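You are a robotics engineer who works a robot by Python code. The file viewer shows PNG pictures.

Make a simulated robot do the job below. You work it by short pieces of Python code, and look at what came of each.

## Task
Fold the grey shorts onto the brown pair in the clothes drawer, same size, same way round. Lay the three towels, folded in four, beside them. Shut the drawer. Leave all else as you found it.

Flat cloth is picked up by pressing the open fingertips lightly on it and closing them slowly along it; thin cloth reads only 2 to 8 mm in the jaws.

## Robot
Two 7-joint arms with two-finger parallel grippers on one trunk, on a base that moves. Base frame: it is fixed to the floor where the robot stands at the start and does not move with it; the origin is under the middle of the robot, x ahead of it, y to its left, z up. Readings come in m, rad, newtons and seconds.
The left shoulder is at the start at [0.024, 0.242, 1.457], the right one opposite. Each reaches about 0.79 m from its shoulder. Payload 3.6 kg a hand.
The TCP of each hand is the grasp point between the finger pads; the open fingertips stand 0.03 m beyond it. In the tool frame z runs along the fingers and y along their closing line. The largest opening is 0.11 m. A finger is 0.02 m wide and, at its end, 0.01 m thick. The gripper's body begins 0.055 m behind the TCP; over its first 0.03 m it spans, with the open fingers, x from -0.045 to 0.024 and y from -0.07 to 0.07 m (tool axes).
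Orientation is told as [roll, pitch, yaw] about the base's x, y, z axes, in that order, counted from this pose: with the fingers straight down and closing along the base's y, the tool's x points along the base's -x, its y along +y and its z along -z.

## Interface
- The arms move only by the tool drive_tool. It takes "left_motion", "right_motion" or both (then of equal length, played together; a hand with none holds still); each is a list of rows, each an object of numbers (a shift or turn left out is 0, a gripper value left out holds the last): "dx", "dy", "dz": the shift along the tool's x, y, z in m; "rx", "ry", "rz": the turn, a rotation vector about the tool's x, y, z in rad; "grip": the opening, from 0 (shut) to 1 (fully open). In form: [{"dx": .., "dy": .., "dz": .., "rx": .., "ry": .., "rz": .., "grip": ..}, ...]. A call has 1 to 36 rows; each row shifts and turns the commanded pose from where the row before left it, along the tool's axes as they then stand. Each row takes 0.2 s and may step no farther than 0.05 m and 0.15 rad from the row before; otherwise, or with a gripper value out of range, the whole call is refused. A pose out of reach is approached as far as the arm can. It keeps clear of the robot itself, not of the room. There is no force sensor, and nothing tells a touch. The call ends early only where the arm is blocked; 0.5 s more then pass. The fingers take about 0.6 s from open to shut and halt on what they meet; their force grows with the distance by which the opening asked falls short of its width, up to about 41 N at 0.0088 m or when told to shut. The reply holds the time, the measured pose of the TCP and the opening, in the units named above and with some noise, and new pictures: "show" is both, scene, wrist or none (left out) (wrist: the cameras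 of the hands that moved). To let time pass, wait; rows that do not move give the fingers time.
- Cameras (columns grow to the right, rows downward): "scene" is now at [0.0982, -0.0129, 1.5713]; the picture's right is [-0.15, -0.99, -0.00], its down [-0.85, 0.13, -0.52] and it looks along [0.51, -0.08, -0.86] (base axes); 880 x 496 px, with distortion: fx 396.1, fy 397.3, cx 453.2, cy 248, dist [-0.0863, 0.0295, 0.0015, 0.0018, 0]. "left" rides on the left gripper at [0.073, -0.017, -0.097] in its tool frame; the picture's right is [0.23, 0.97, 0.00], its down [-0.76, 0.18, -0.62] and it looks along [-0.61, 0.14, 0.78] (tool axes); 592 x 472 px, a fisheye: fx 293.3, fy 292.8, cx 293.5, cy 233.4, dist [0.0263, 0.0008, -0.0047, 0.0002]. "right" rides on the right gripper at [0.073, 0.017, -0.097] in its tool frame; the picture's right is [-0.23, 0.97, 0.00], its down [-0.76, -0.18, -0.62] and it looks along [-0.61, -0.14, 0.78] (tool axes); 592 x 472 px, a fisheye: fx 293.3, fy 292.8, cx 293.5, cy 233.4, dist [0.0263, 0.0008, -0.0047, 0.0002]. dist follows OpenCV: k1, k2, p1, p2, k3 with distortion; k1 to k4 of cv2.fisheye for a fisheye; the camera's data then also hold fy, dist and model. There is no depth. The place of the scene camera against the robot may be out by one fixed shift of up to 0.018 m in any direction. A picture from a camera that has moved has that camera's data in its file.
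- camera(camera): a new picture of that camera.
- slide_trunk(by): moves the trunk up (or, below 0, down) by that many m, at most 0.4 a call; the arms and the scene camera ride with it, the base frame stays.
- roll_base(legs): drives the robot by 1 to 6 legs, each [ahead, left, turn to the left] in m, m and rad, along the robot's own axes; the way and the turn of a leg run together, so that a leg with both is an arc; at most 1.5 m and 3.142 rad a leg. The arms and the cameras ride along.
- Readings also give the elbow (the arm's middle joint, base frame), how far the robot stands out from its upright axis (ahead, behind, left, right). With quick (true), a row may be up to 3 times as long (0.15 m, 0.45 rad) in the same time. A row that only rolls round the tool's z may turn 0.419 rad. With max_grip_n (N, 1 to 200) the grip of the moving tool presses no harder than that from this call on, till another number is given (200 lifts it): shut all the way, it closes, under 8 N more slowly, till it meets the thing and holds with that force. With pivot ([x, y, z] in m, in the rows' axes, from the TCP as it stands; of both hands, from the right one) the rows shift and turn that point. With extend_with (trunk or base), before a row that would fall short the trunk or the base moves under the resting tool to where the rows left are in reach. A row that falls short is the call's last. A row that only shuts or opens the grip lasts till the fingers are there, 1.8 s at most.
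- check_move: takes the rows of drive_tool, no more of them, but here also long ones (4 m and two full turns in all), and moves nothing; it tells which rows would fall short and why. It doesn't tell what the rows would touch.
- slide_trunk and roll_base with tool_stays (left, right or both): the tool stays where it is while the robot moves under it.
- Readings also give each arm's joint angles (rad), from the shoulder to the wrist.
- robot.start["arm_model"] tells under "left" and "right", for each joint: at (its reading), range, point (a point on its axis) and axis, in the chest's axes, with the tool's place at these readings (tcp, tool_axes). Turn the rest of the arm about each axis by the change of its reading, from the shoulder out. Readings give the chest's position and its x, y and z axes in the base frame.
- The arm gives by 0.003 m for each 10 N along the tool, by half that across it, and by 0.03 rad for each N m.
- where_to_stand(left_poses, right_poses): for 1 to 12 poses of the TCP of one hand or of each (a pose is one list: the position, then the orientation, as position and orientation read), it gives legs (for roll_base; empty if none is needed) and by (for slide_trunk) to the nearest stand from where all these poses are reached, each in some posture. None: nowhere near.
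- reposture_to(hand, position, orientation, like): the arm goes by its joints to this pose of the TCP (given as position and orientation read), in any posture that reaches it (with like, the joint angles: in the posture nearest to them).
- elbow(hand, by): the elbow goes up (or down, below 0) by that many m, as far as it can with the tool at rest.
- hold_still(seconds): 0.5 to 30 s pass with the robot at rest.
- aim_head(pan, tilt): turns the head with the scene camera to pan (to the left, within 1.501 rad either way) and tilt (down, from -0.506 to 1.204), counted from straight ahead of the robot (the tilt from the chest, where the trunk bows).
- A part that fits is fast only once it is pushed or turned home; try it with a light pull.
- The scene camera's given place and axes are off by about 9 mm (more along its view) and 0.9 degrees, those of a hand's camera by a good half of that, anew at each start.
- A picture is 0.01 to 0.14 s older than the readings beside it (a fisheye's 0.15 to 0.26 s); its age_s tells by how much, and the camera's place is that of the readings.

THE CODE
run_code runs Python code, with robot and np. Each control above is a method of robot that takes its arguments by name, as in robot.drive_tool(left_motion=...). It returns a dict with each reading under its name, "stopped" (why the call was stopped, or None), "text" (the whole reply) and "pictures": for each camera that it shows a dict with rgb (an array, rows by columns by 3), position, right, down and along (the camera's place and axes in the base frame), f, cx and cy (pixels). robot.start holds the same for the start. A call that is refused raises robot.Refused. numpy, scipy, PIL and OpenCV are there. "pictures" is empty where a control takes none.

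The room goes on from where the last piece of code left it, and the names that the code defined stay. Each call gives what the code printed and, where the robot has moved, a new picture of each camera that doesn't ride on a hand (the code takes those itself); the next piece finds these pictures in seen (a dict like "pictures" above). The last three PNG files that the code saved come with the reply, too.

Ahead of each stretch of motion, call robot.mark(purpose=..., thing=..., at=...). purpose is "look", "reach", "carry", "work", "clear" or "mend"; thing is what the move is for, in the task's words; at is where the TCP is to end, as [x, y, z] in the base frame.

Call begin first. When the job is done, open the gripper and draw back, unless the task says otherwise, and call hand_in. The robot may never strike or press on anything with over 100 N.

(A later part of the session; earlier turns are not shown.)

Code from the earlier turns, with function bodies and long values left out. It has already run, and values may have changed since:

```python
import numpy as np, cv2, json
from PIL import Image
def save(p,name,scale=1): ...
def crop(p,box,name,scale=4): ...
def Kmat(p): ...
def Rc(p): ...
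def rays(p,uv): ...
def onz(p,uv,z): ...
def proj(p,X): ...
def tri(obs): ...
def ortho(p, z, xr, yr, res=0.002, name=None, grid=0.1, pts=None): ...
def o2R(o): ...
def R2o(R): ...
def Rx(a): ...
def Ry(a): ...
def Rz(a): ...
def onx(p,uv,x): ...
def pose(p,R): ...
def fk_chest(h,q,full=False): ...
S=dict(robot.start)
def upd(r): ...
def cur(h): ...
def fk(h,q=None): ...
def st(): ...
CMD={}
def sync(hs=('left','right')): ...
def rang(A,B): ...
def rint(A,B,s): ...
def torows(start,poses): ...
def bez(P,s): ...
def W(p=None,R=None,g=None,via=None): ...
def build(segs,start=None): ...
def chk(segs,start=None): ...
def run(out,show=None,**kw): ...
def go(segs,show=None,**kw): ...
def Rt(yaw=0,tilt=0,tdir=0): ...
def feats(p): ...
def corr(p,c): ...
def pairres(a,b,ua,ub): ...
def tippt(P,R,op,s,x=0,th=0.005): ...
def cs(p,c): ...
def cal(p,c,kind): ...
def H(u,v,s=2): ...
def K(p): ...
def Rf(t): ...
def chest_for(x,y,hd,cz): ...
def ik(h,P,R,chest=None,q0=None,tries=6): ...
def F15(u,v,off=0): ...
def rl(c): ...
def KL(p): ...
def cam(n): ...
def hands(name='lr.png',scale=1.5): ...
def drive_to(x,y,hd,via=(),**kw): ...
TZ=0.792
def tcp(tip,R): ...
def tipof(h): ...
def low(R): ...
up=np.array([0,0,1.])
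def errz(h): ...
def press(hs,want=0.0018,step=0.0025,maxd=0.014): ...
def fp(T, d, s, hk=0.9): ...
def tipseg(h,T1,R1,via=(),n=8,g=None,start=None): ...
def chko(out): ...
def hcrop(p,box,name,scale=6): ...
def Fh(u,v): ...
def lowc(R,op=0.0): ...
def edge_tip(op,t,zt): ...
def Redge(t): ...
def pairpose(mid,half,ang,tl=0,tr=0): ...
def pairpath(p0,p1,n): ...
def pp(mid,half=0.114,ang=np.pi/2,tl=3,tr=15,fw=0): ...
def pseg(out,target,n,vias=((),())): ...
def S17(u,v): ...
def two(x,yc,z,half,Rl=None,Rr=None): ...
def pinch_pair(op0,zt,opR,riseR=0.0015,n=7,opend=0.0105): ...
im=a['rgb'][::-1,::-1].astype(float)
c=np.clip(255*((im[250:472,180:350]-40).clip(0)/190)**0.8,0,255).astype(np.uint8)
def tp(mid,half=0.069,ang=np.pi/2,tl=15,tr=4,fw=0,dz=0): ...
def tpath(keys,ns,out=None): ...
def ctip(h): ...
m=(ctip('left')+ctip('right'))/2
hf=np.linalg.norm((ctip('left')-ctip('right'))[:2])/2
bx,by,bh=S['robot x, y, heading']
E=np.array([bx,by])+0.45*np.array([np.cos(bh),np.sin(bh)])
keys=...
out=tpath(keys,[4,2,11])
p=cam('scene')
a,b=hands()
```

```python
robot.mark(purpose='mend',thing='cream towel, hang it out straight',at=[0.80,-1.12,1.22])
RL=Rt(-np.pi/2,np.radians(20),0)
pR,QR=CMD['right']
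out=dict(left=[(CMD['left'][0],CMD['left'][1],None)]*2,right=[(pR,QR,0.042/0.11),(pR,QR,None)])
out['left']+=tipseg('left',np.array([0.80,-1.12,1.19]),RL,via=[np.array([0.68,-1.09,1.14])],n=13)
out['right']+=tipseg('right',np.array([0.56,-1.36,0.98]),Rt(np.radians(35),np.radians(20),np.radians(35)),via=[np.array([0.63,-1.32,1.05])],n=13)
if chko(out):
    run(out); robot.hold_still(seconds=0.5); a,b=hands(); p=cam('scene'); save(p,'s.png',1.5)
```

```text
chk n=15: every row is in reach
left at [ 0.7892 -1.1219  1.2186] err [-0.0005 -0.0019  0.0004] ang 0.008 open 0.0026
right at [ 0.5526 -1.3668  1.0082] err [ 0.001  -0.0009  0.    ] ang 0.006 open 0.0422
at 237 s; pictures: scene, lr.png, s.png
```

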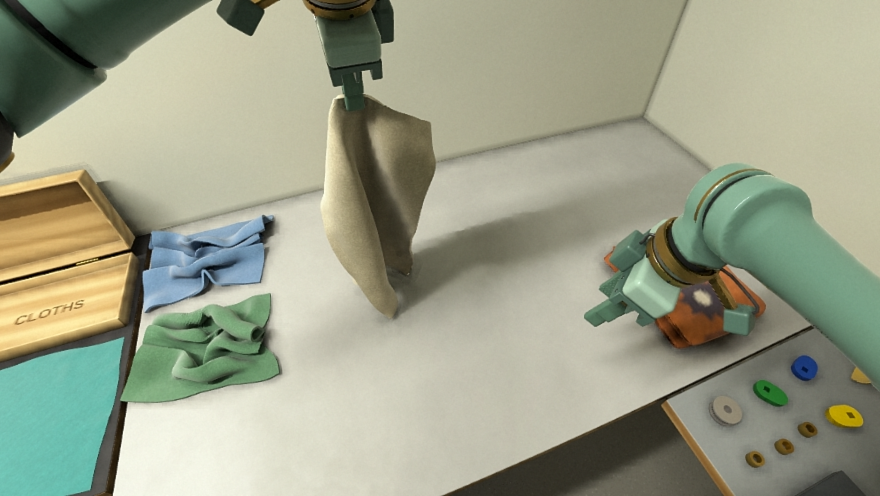

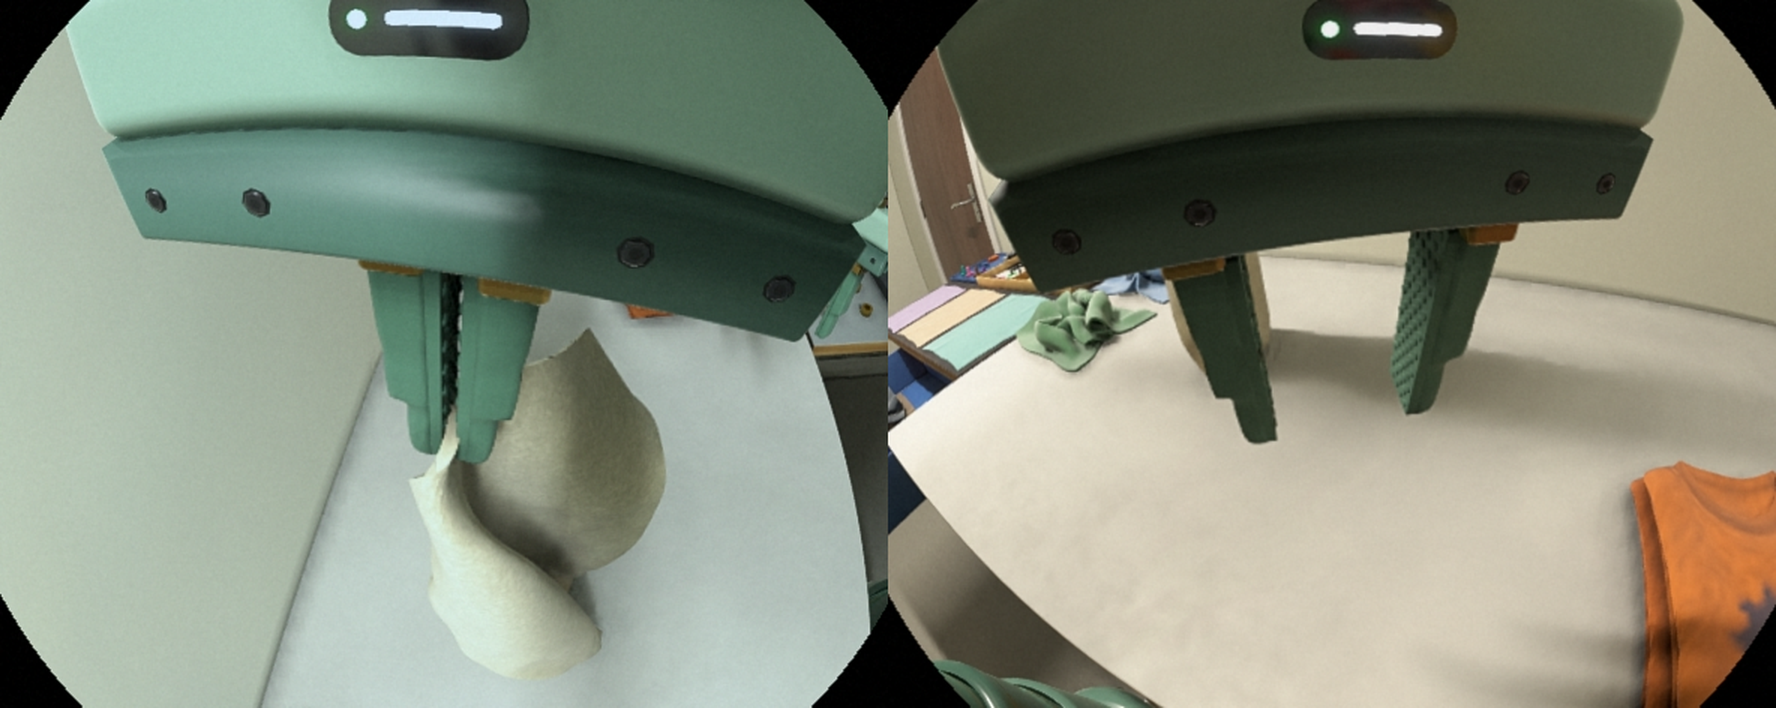

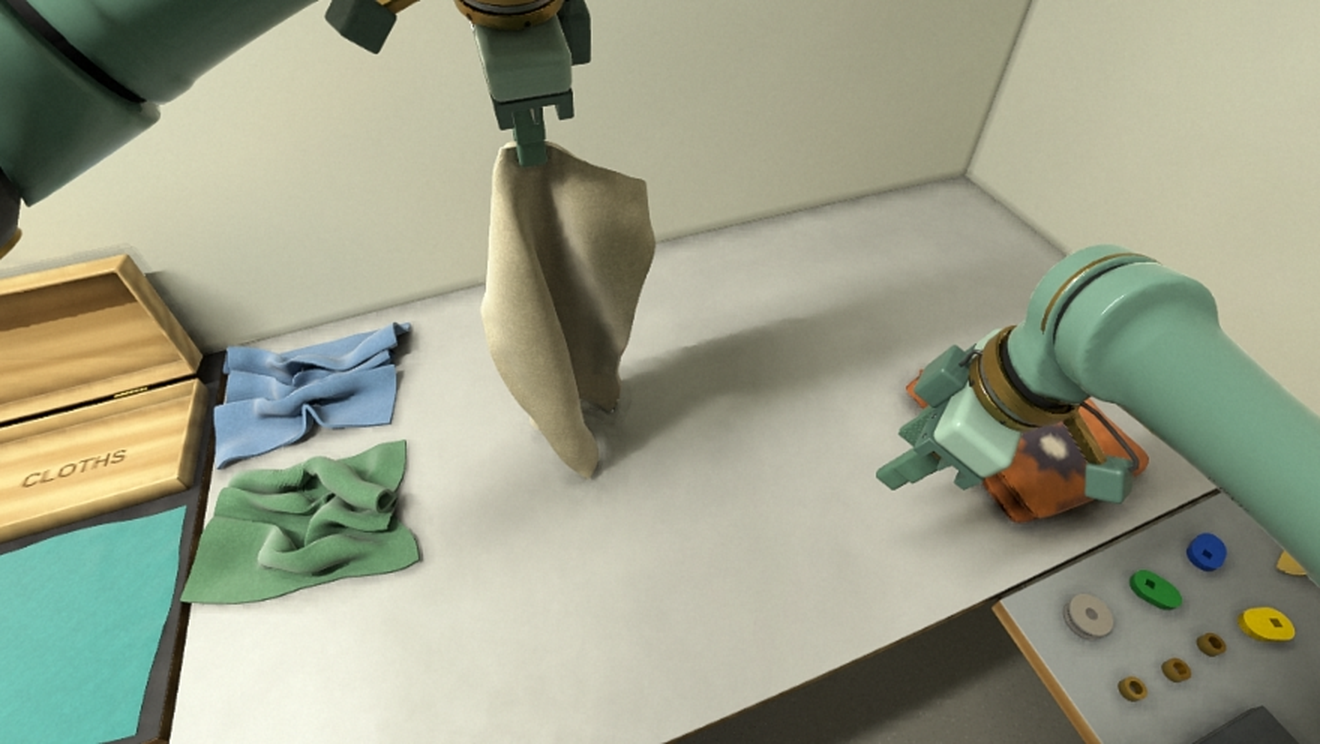

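```python
robot.mark(purpose='mend',thing='cream towel, lay it out flat again',at=[0.81,-1.085,0.89])
R1=Rt(-np.pi/2,np.radians(0),0); R2=Rt(-np.pi/2,np.radians(10),0)
L=tipseg('left',np.array([0.545,-1.085,1.175]),R1,via=[np.array([0.60,-1.09,1.215])],n=9)
L+=tipseg('left',np.array([0.56,-1.085,1.14]),R1,n=2,start=L[-1][:2])
L+=tipseg('left',np.array([0.82,-1.085,0.87]),R2,n=14,start=L[-1][:2])
out=dict(left=L)
if chko(out):
    run(out); a,b=hands(); p=cam('scene'); save(p,'s.png',1.5)
```

```text
chk n=25: every row is in reach
left at [ 0.8133 -1.0862  0.9   ] err [-0.0015 -0.0012  0.0005] ang 0.006 open 0.0026
at 243 s; pictures: scene, lr.png, s.png
```

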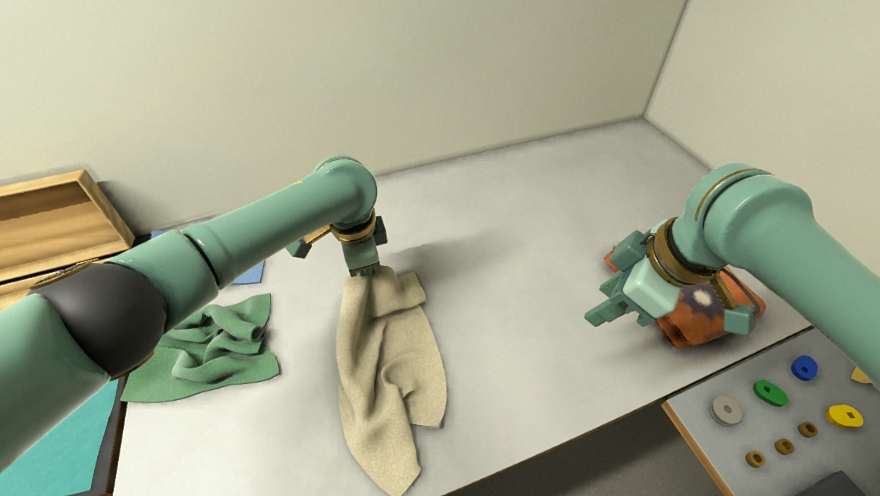

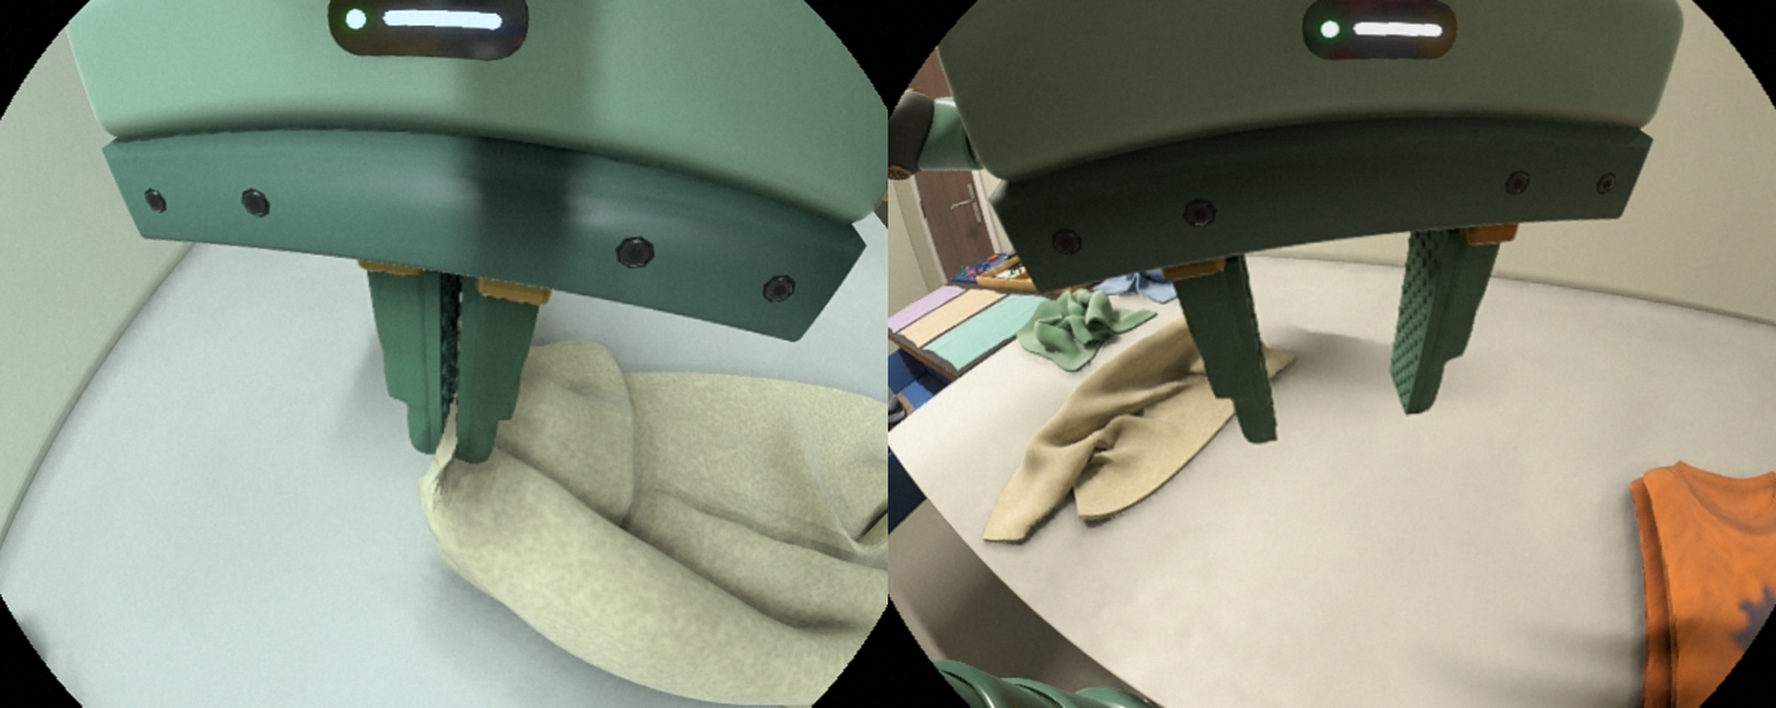

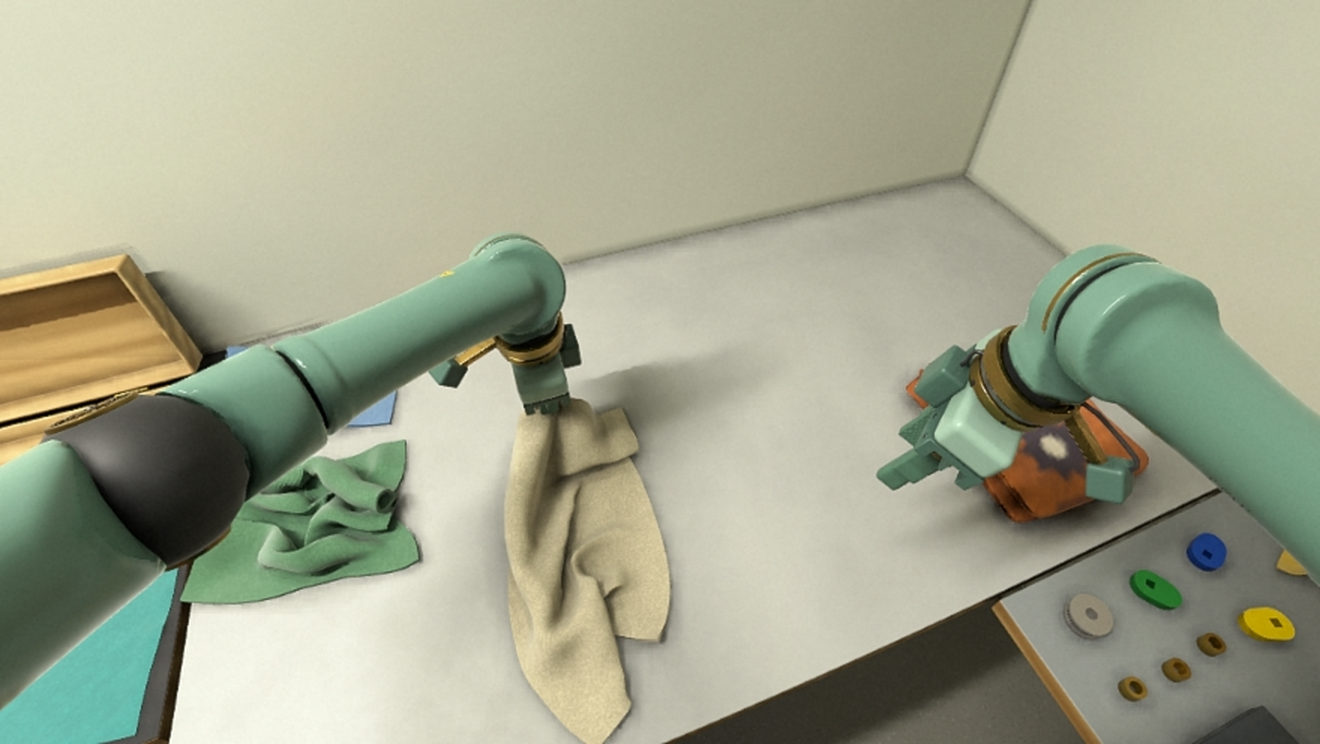

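```python
ortho(p,TZ+0.004,(0.42,0.92),(-1.30,-0.95),0.0005,'o.png',0.05)
im=b['rgb'][::-1,::-1]; Image.fromarray(im[200:380,50:290]).resize((1440,1080),Image.BICUBIC).save('z.png')
```

```text
at 243 s; pictures: o.png, z.png
```

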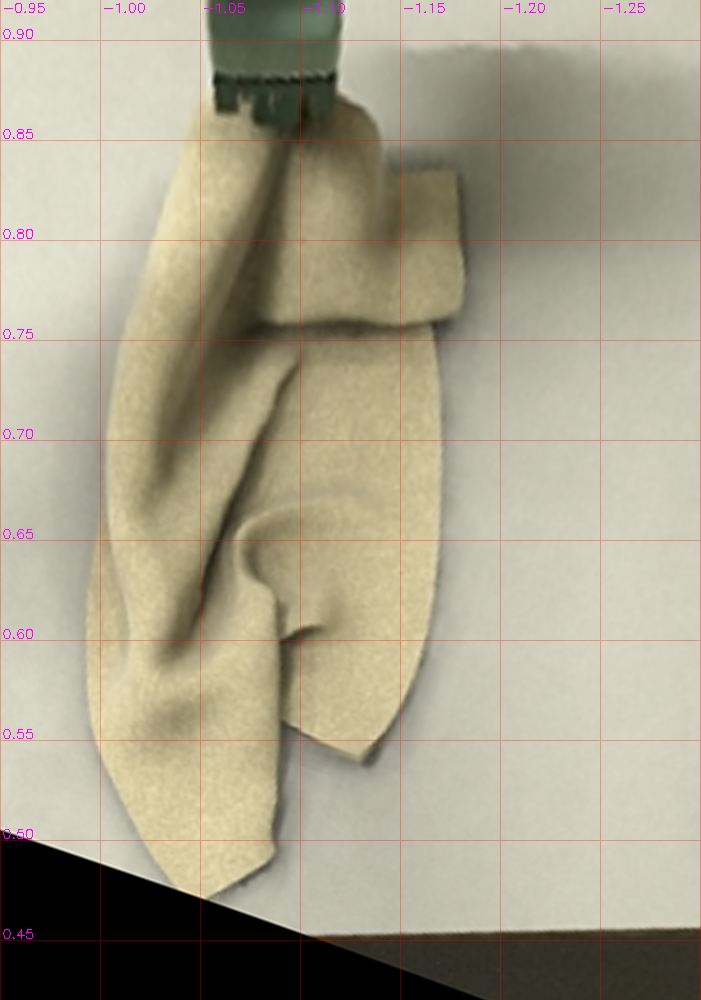

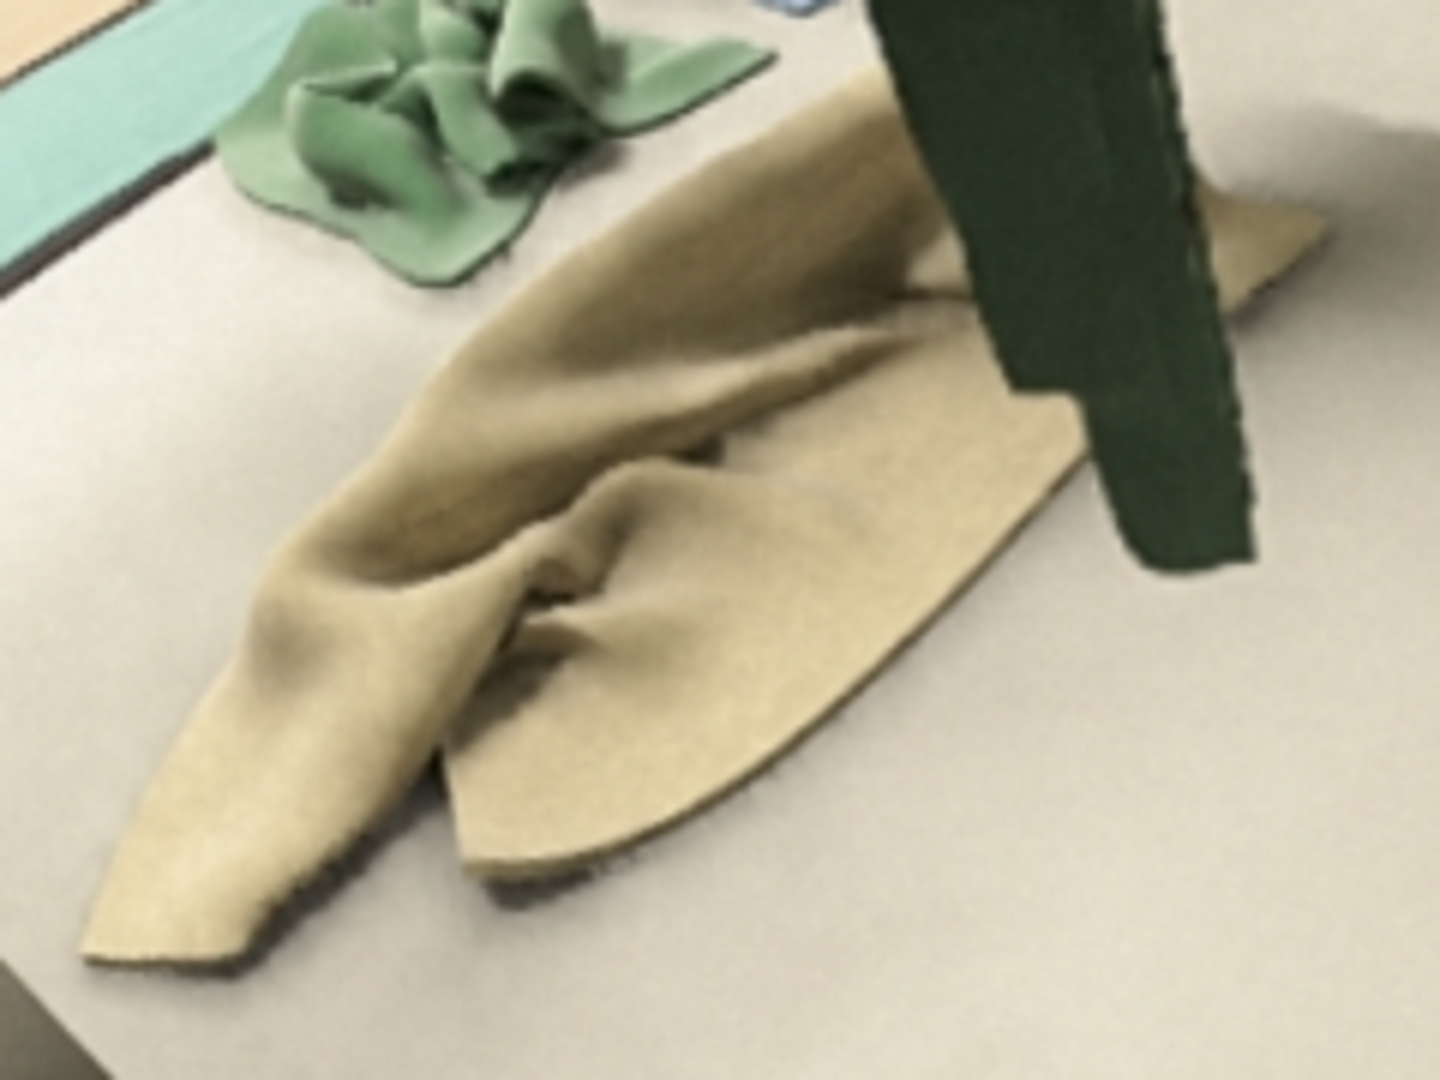

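```python
e2=lambda d: np.array([np.cos(np.radians(d)),np.sin(np.radians(d)),0])
K4=np.array([0.541,-1.131,0]); yr=-28
PR=K4+0.014*e2(yr+90)+0.015*e2(yr); PR[2]=0.832
RR=Rt(np.radians(yr),np.radians(4),np.radians(yr))
robot.mark(purpose='mend',thing='cream towel, near right corner',at=list(tcp(PR,RR)))
L=tipseg('left',np.array([0.835,-1.08,0.85]),Rt(-np.pi/2,np.radians(15),0),n=2)
L+=[(L[-1][0],L[-1][1],0.036/0.11),(L[-1][0],L[-1][1],None)]
L+=tipseg('left',np.array([0.53,-0.93,0.885]),Rt(np.radians(20),np.radians(4),np.radians(20)),via=[np.array([0.83,-1.06,0.98]),np.array([0.62,-0.90,0.95])],n=15,start=L[-1][:2])
Rr=[(CMD['right'][0],CMD['right'][1],None)]*6+tipseg('right',PR,RR,via=[PR+np.array([0,-0.02,0.10])],n=13)
Rr[8]=(Rr[8][0],Rr[8][1],0.036/0.11)
out=dict(left=L,right=Rr)
if chko(out):
    run(out); a,b=hands()
    ortho(b,TZ+0.004,(0.44,0.64),(-1.22,-0.98),0.0003,'o.png',0.02,pts=[PR+s*0.018*e2(yr+90) for s in(1,-1)])
```

```text
chk n=19: every row is in reach
left at [ 0.5265 -0.9323  0.9157] err [-0.0015 -0.0016  0.0008] ang 0.003 open 0.0355
right at [ 0.5586 -1.1253  0.8618] err [-0.0004 -0.0006 -0.0001] ang 0.006 open 0.0359
at 247 s; pictures: scene, lr.png, o.png
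```

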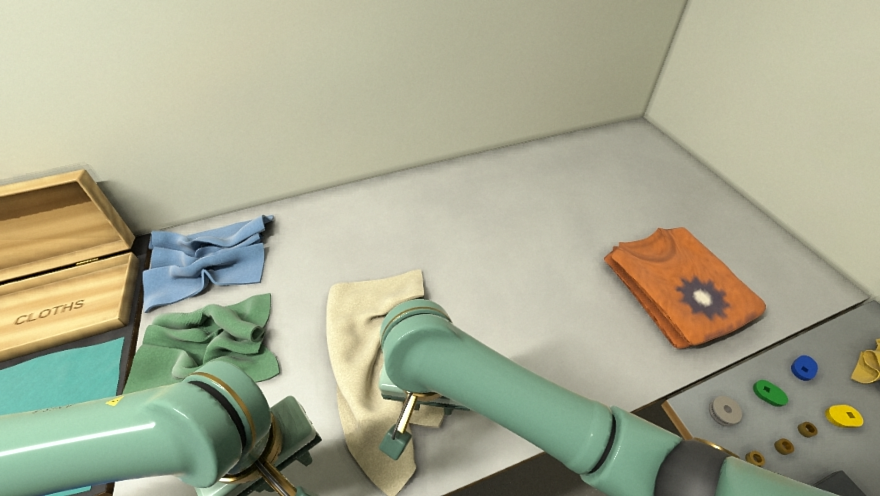

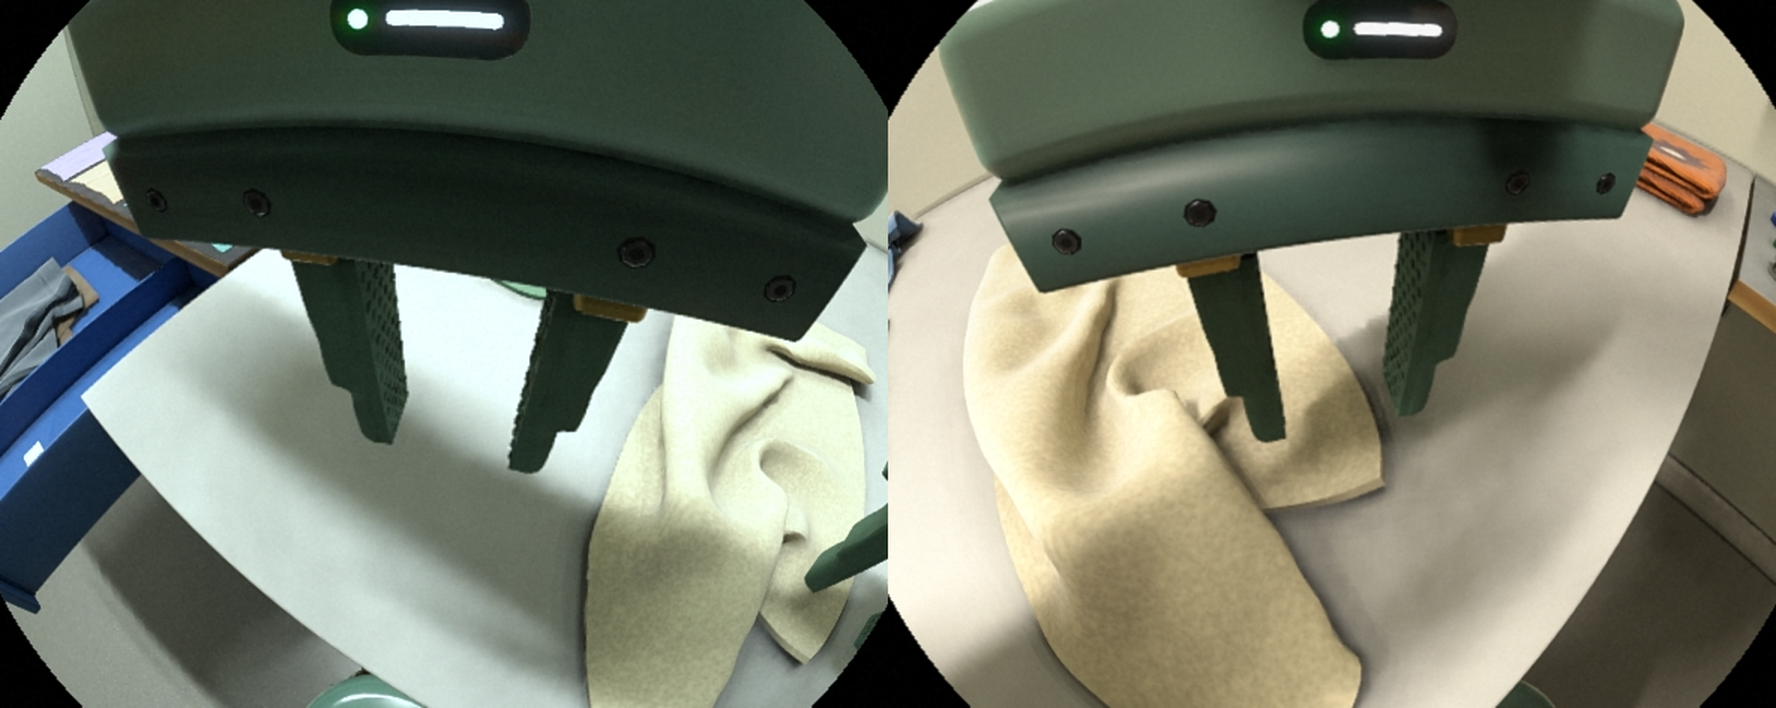

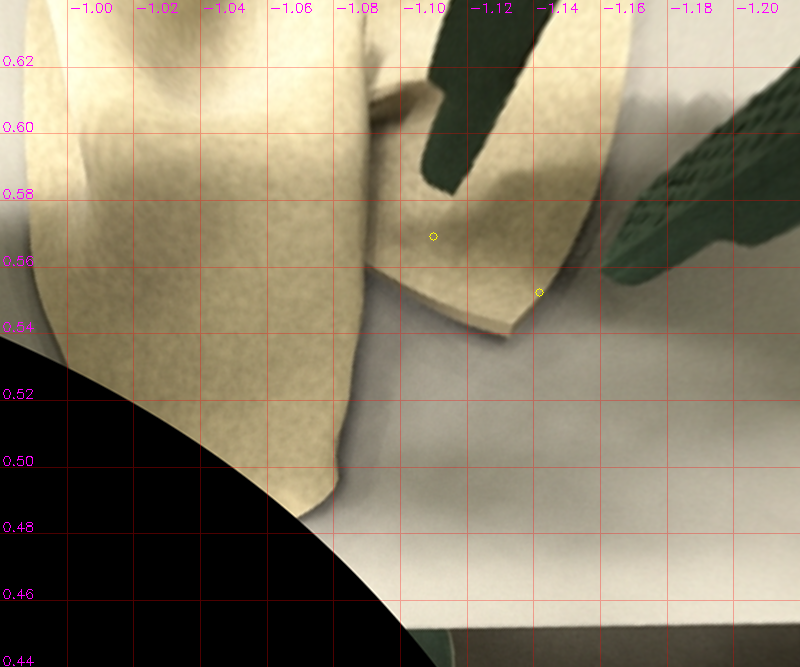

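```python
def close_rows(hs,ops,n=5,opend=0.008):
    out={}
    for h in hs:
        p,R=CMD[h]; o=ops[h]
        out[h]=[(p,R,(o+(opend-o)*i/n)/0.11) for i in range(1,n+1)]+[(p,R,0.0)]
    return out
PR=K4+0.019*e2(yr+90)+0.015*e2(yr); PR[2]=0.8012
run(dict(right=tipseg('right',PR,RR,n=3)))
press(['right'],want=0.0013)
run(close_rows(['right'],dict(right=0.036)))
a,b=hands('lr0.png')
if S['right_opening']>0.002:
    robot.mark(purpose='mend',thing='cream towel, open the pleat',at=[0.52,-1.225,0.86])
    run(dict(right=tipseg('right',np.array([0.525,-1.225,0.83]),Rt(0,np.radians(4),0),via=[PR+[-0.005,-0.02,0.03]],n=6)))
    a,b=hands(); p=cam('scene')
    ortho(a,TZ+0.004,(0.42,0.66),(-1.16,-0.92),0.0003,'o.png',0.02)
```

```text
right at [ 0.5618 -1.121   0.8333] err [ 0.0005 -0.0007  0.0022] ang 0.005 open 0.0359
contact {'right': (np.float64(0.0022), np.float64(0.8027))}
right at [ 0.5617 -1.1206  0.8335] err [ 0.0004 -0.0003  0.0024] ang 0.005 open 0.0
at 255 s; pictures: scene, lr0.png
```

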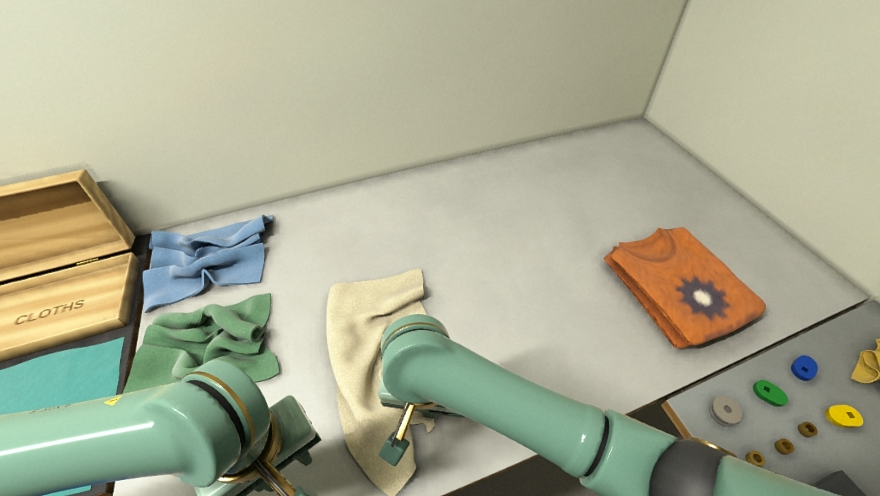

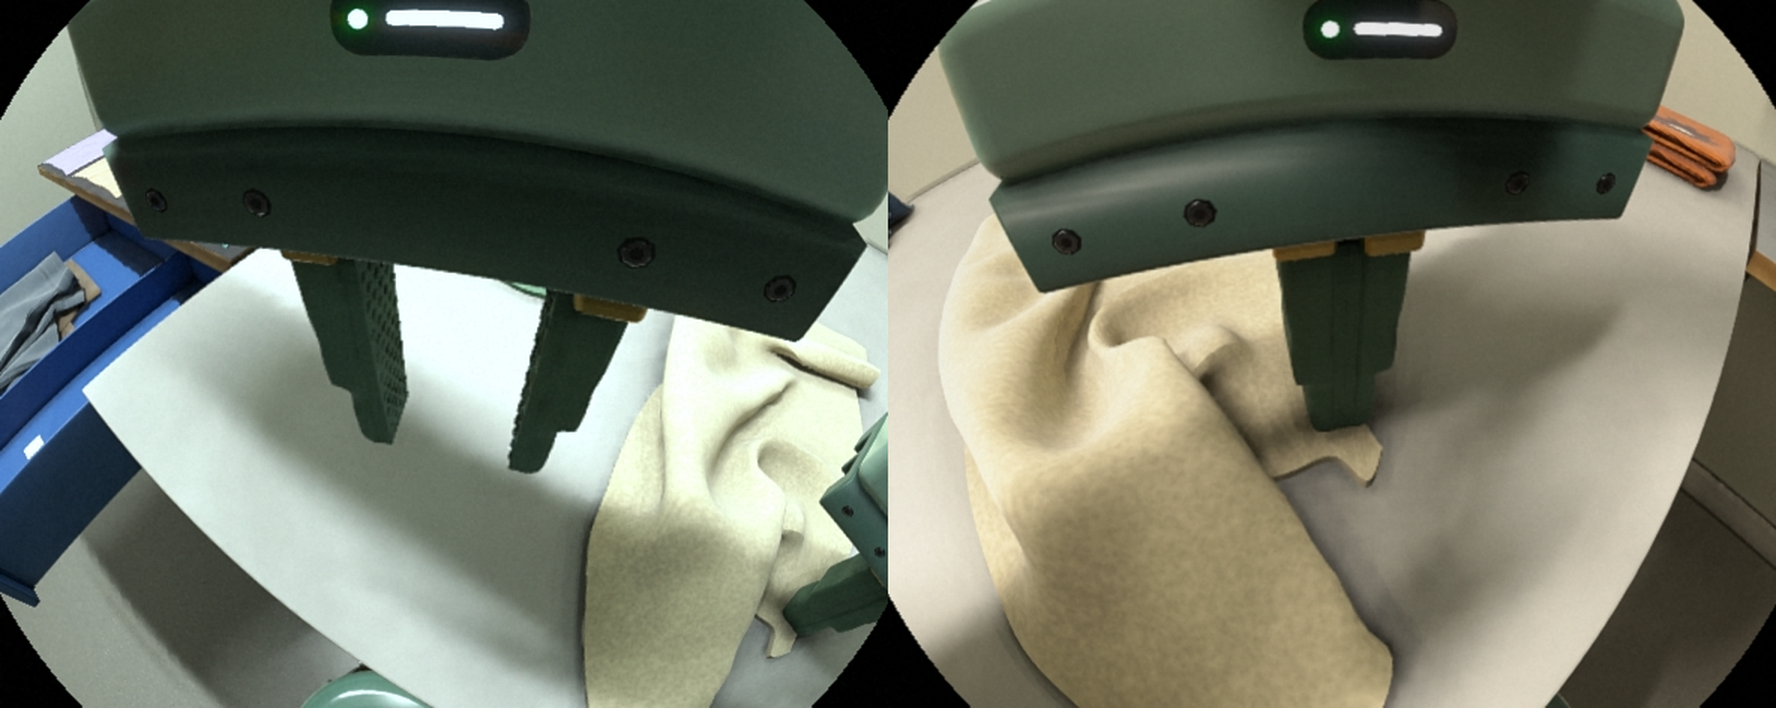

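```python
robot.mark(purpose='mend',thing='cream towel, near right corner',at=[0.545,-1.19,0.855])
T0=ctip('right'); R2=Rt(np.radians(-10),np.radians(4),np.radians(-10))
T1=np.array([0.540,-1.195,T0[2]+0.0007])
Rr=tipseg('right',T1,R2,n=6)
Rr+=tipseg('right',T1+np.array([0.002,0.005,0.025]),R2,n=2,start=Rr[-1][:2]); Rr[-1]=(Rr[-1][0],Rr[-1][1],0.046/0.11)
run(dict(right=Rr))
a,b=hands()
ortho(b,TZ+0.004,(0.44,0.64),(-1.26,-1.0),0.0003,'o.png',0.02)
```

```text
right at [ 0.5402 -1.1902  0.8571] err [ 0.0003 -0.0006  0.0003] ang 0.007 open 0.0459
at 257 s; pictures: scene, lr.png, o.png
```

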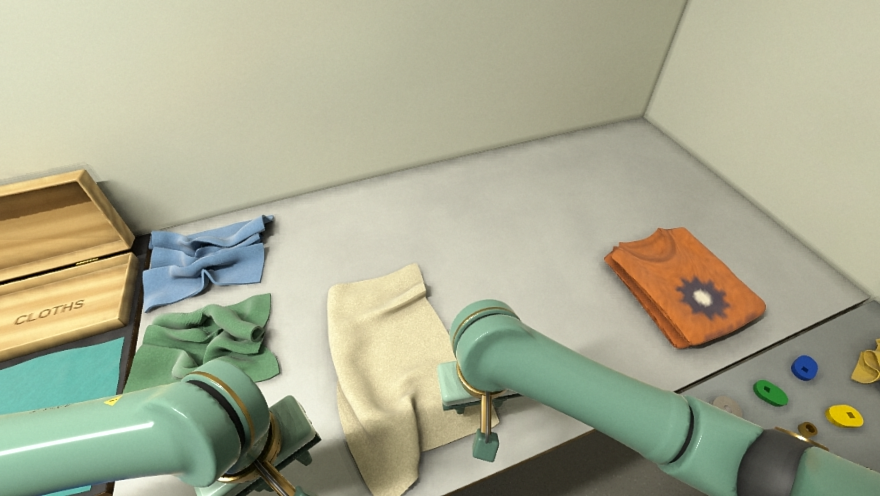

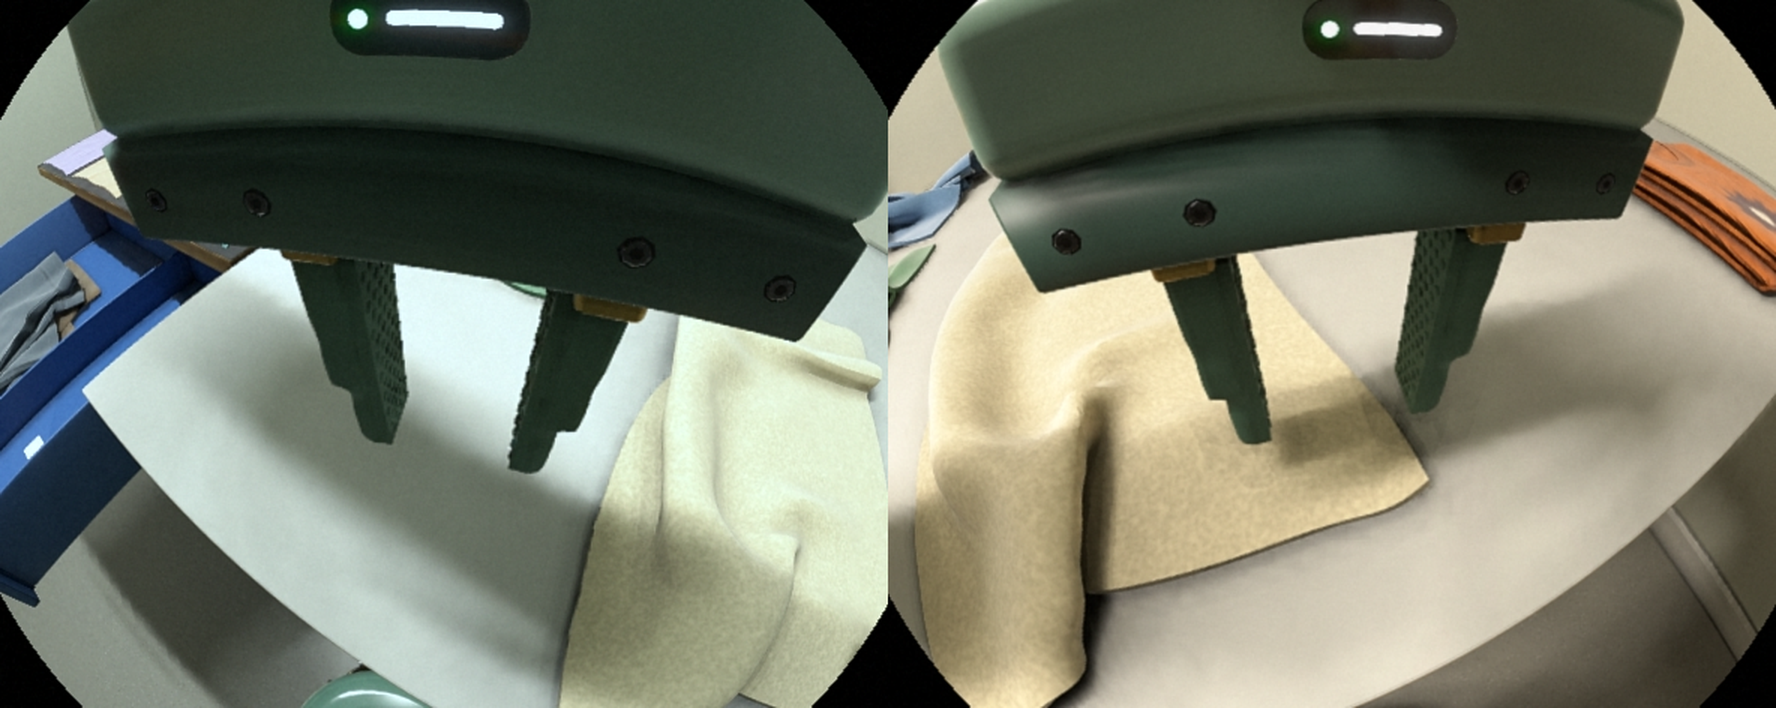

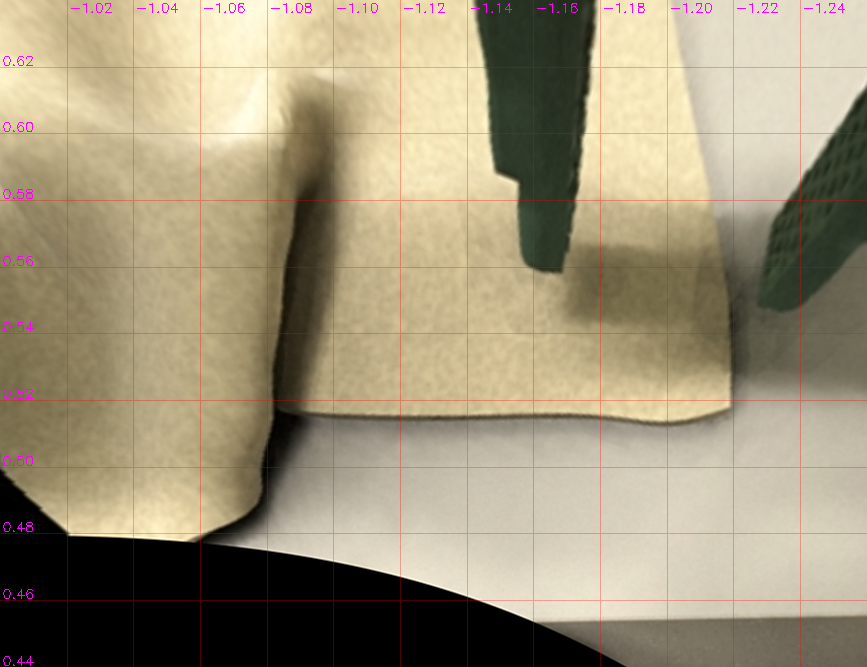

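```python
p=cam('scene')
ortho(p,TZ+0.004,(0.42,0.66),(-1.16,-0.92),0.0003,'o.png',0.02)
robot.mark(purpose='mend',thing='cream towel, near corners',at=[0.49,-1.04,0.865])
RL=Rt(np.radians(25),np.radians(4),np.radians(25)); RR=Rt(0,np.radians(4),0)
out=dict(left=tipseg('left',np.array([0.497,-1.035,0.84]),RL,via=[np.array([0.50,-1.02,0.88])],n=5),right=tipseg('right',np.array([0.529,-1.189,0.822]),RR,n=5))
out['left'][1]=(out['left'][1][0],out['left'][1][1],0.046/0.11)
if chko(out):
    run(out); a,b=hands()
    ortho(a,TZ+0.004,(0.42,0.62),(-1.14,-0.94),0.0003,'o2.png',0.02)
```

```text
chk n=5: every row is in reach
left at [ 0.4939 -1.0357  0.871 ] err [-0.0012  0.0002  0.0011] ang 0.005 open 0.0455
right at [ 0.5267 -1.1893  0.8521] err [-0.0002 -0.0003  0.0002] ang 0.005 open 0.0459
at 259 s; pictures: scene, o.png, lr.png, o2.png
```

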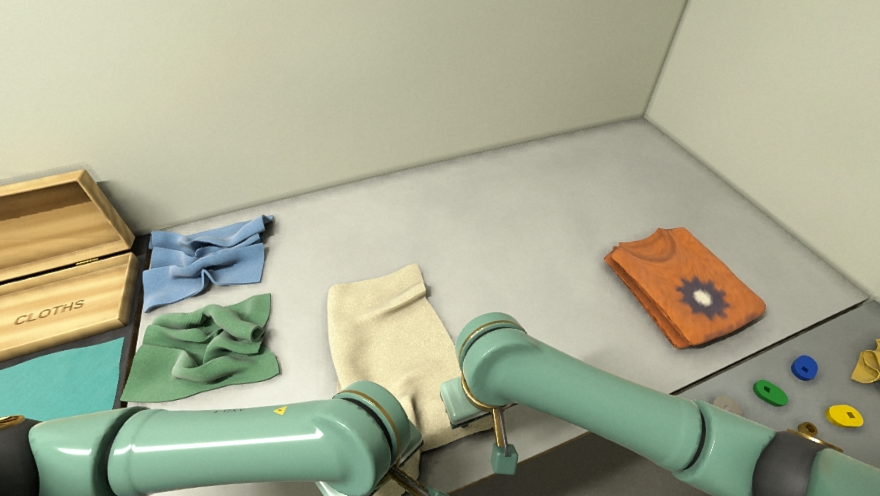

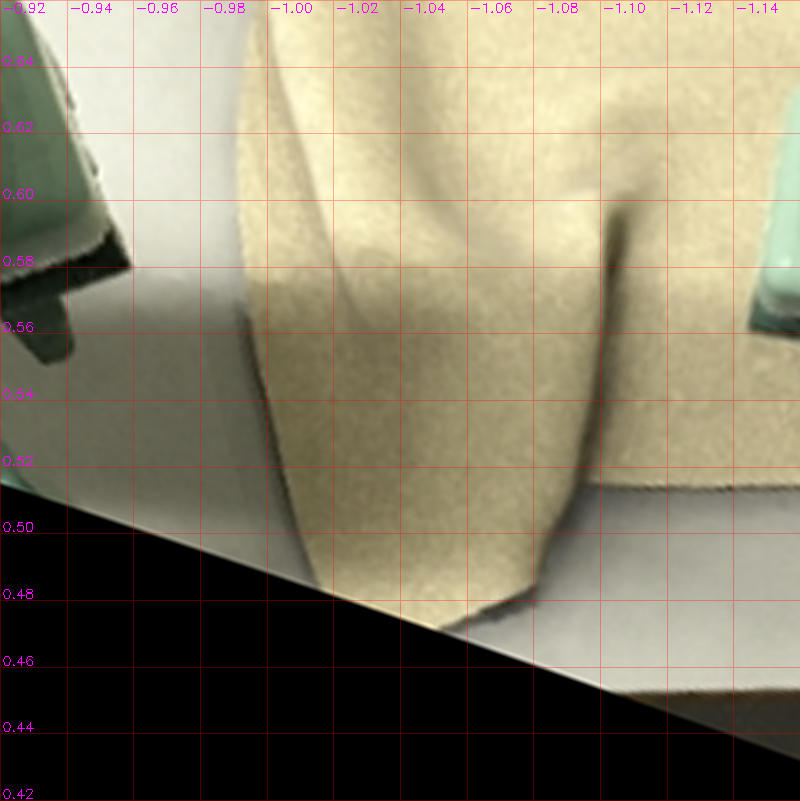

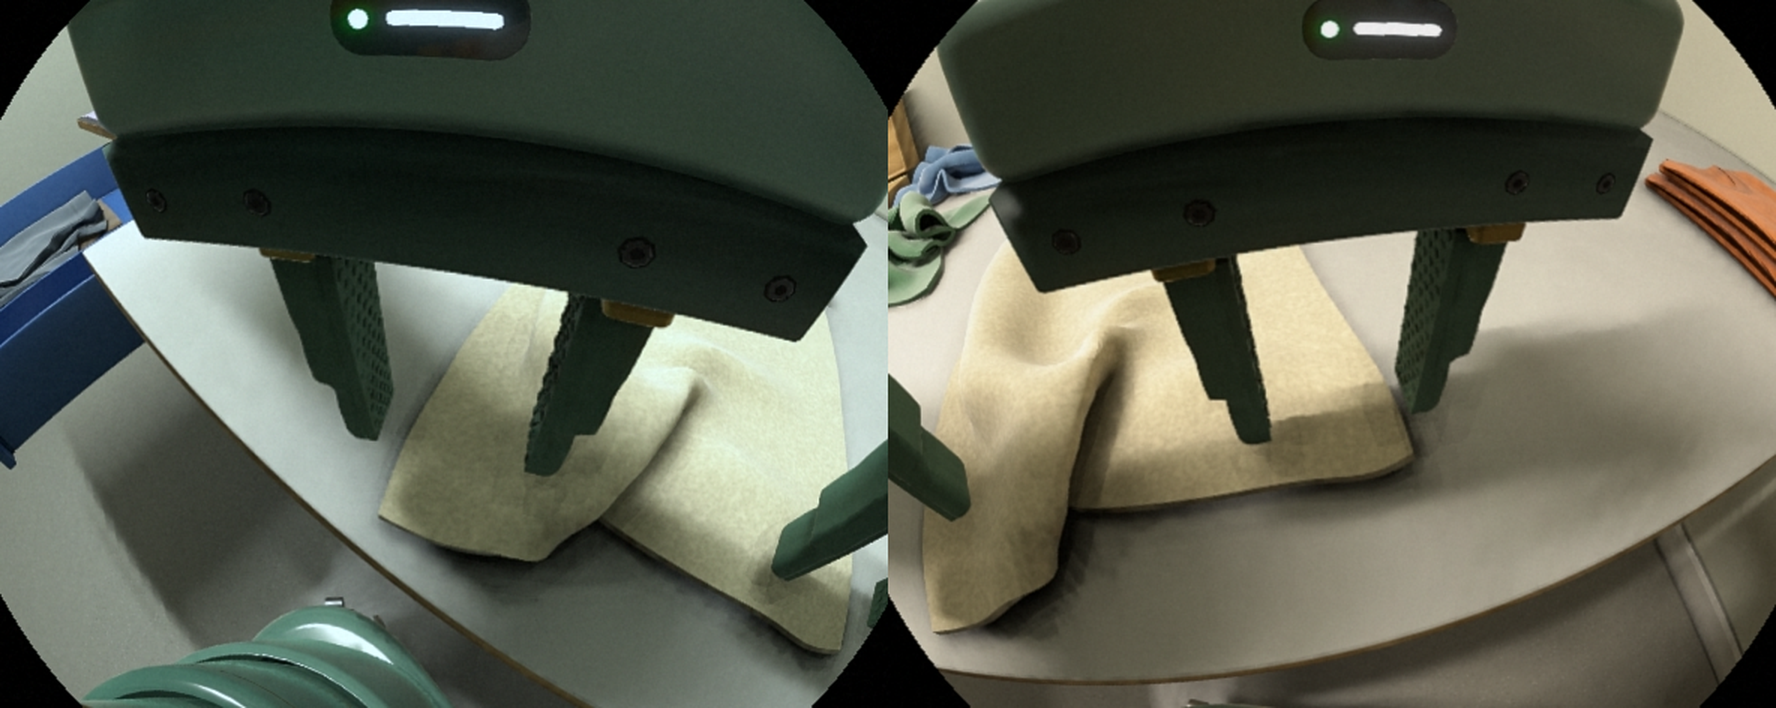

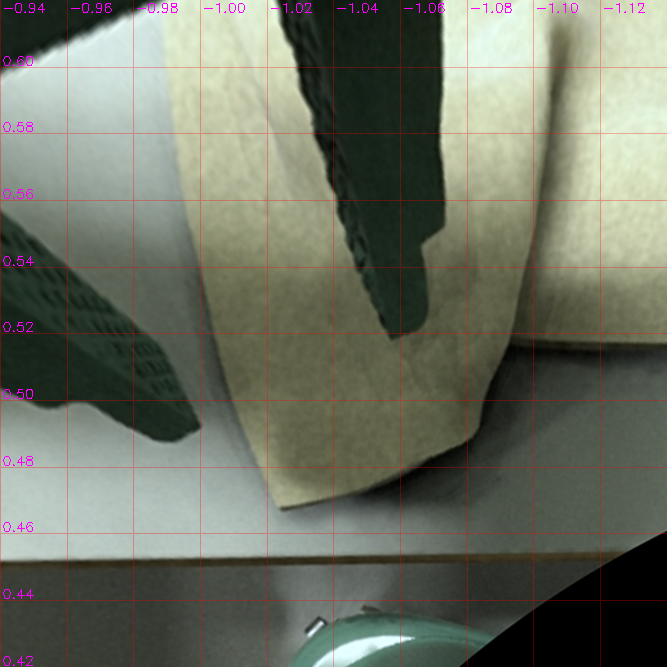

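```python
robot.mark(purpose='mend',thing='cream towel, near corners',at=[0.503,-0.99,0.835])
def Rroll(yaw,tilt,roll):  # roll>0: left finger lower
    y=np.radians(yaw); return Rz(y)@Rx(-np.radians(roll))@Rz(-y)@Rt(y,np.radians(tilt),y)
RL=Rroll(20,4,7); print(RL[:,1])
TL=np.array([0.4895,-1.0455,0.8042+0.033*np.sin(np.radians(7))+0.0007])
out=dict(left=tipseg('left',TL,RL,via=[TL+up*0.02],n=3),right=tipseg('right',np.array([0.529,-1.188,0.8015]),RR,n=3))
if chko(out):
    run(out); press(['left','right'],want=0.0012)
    RL2=Rroll(6,4,0); TL2=np.array([0.505,-0.992,0.8045])
    run(dict(left=tipseg('left',TL2,RL2,n=6)))
    press(['left'],want=0.0012)
    a,b=hands()
```

```text
[-0.3395  0.9327 -0.1219]
chk n=3: every row is in reach
left at [ 0.4857 -1.0425  0.8391] err [-0.0006  0.0003  0.0005] ang 0.004 open 0.0455
right at [ 0.5269 -1.1884  0.8332] err [-0.     -0.0004  0.0018] ang 0.006 open 0.0455
left at [ 0.4849 -1.0423  0.8383] err [-0.0014  0.0005  0.0012] ang 0.003 open 0.0455
contact {'left': (np.float64(0.0012), np.float64(0.8079)), 'right': (np.float64(0.0017), np.float64(0.8024))}
left at [ 0.5017 -0.9917  0.8358] err [-0.0012  0.0005  0.0014] ang 0.003 open 0.0455
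contact {'left': (np.float64(0.0014), np.float64(0.8052))}
at 262 s; pictures: scene, lr.png
```

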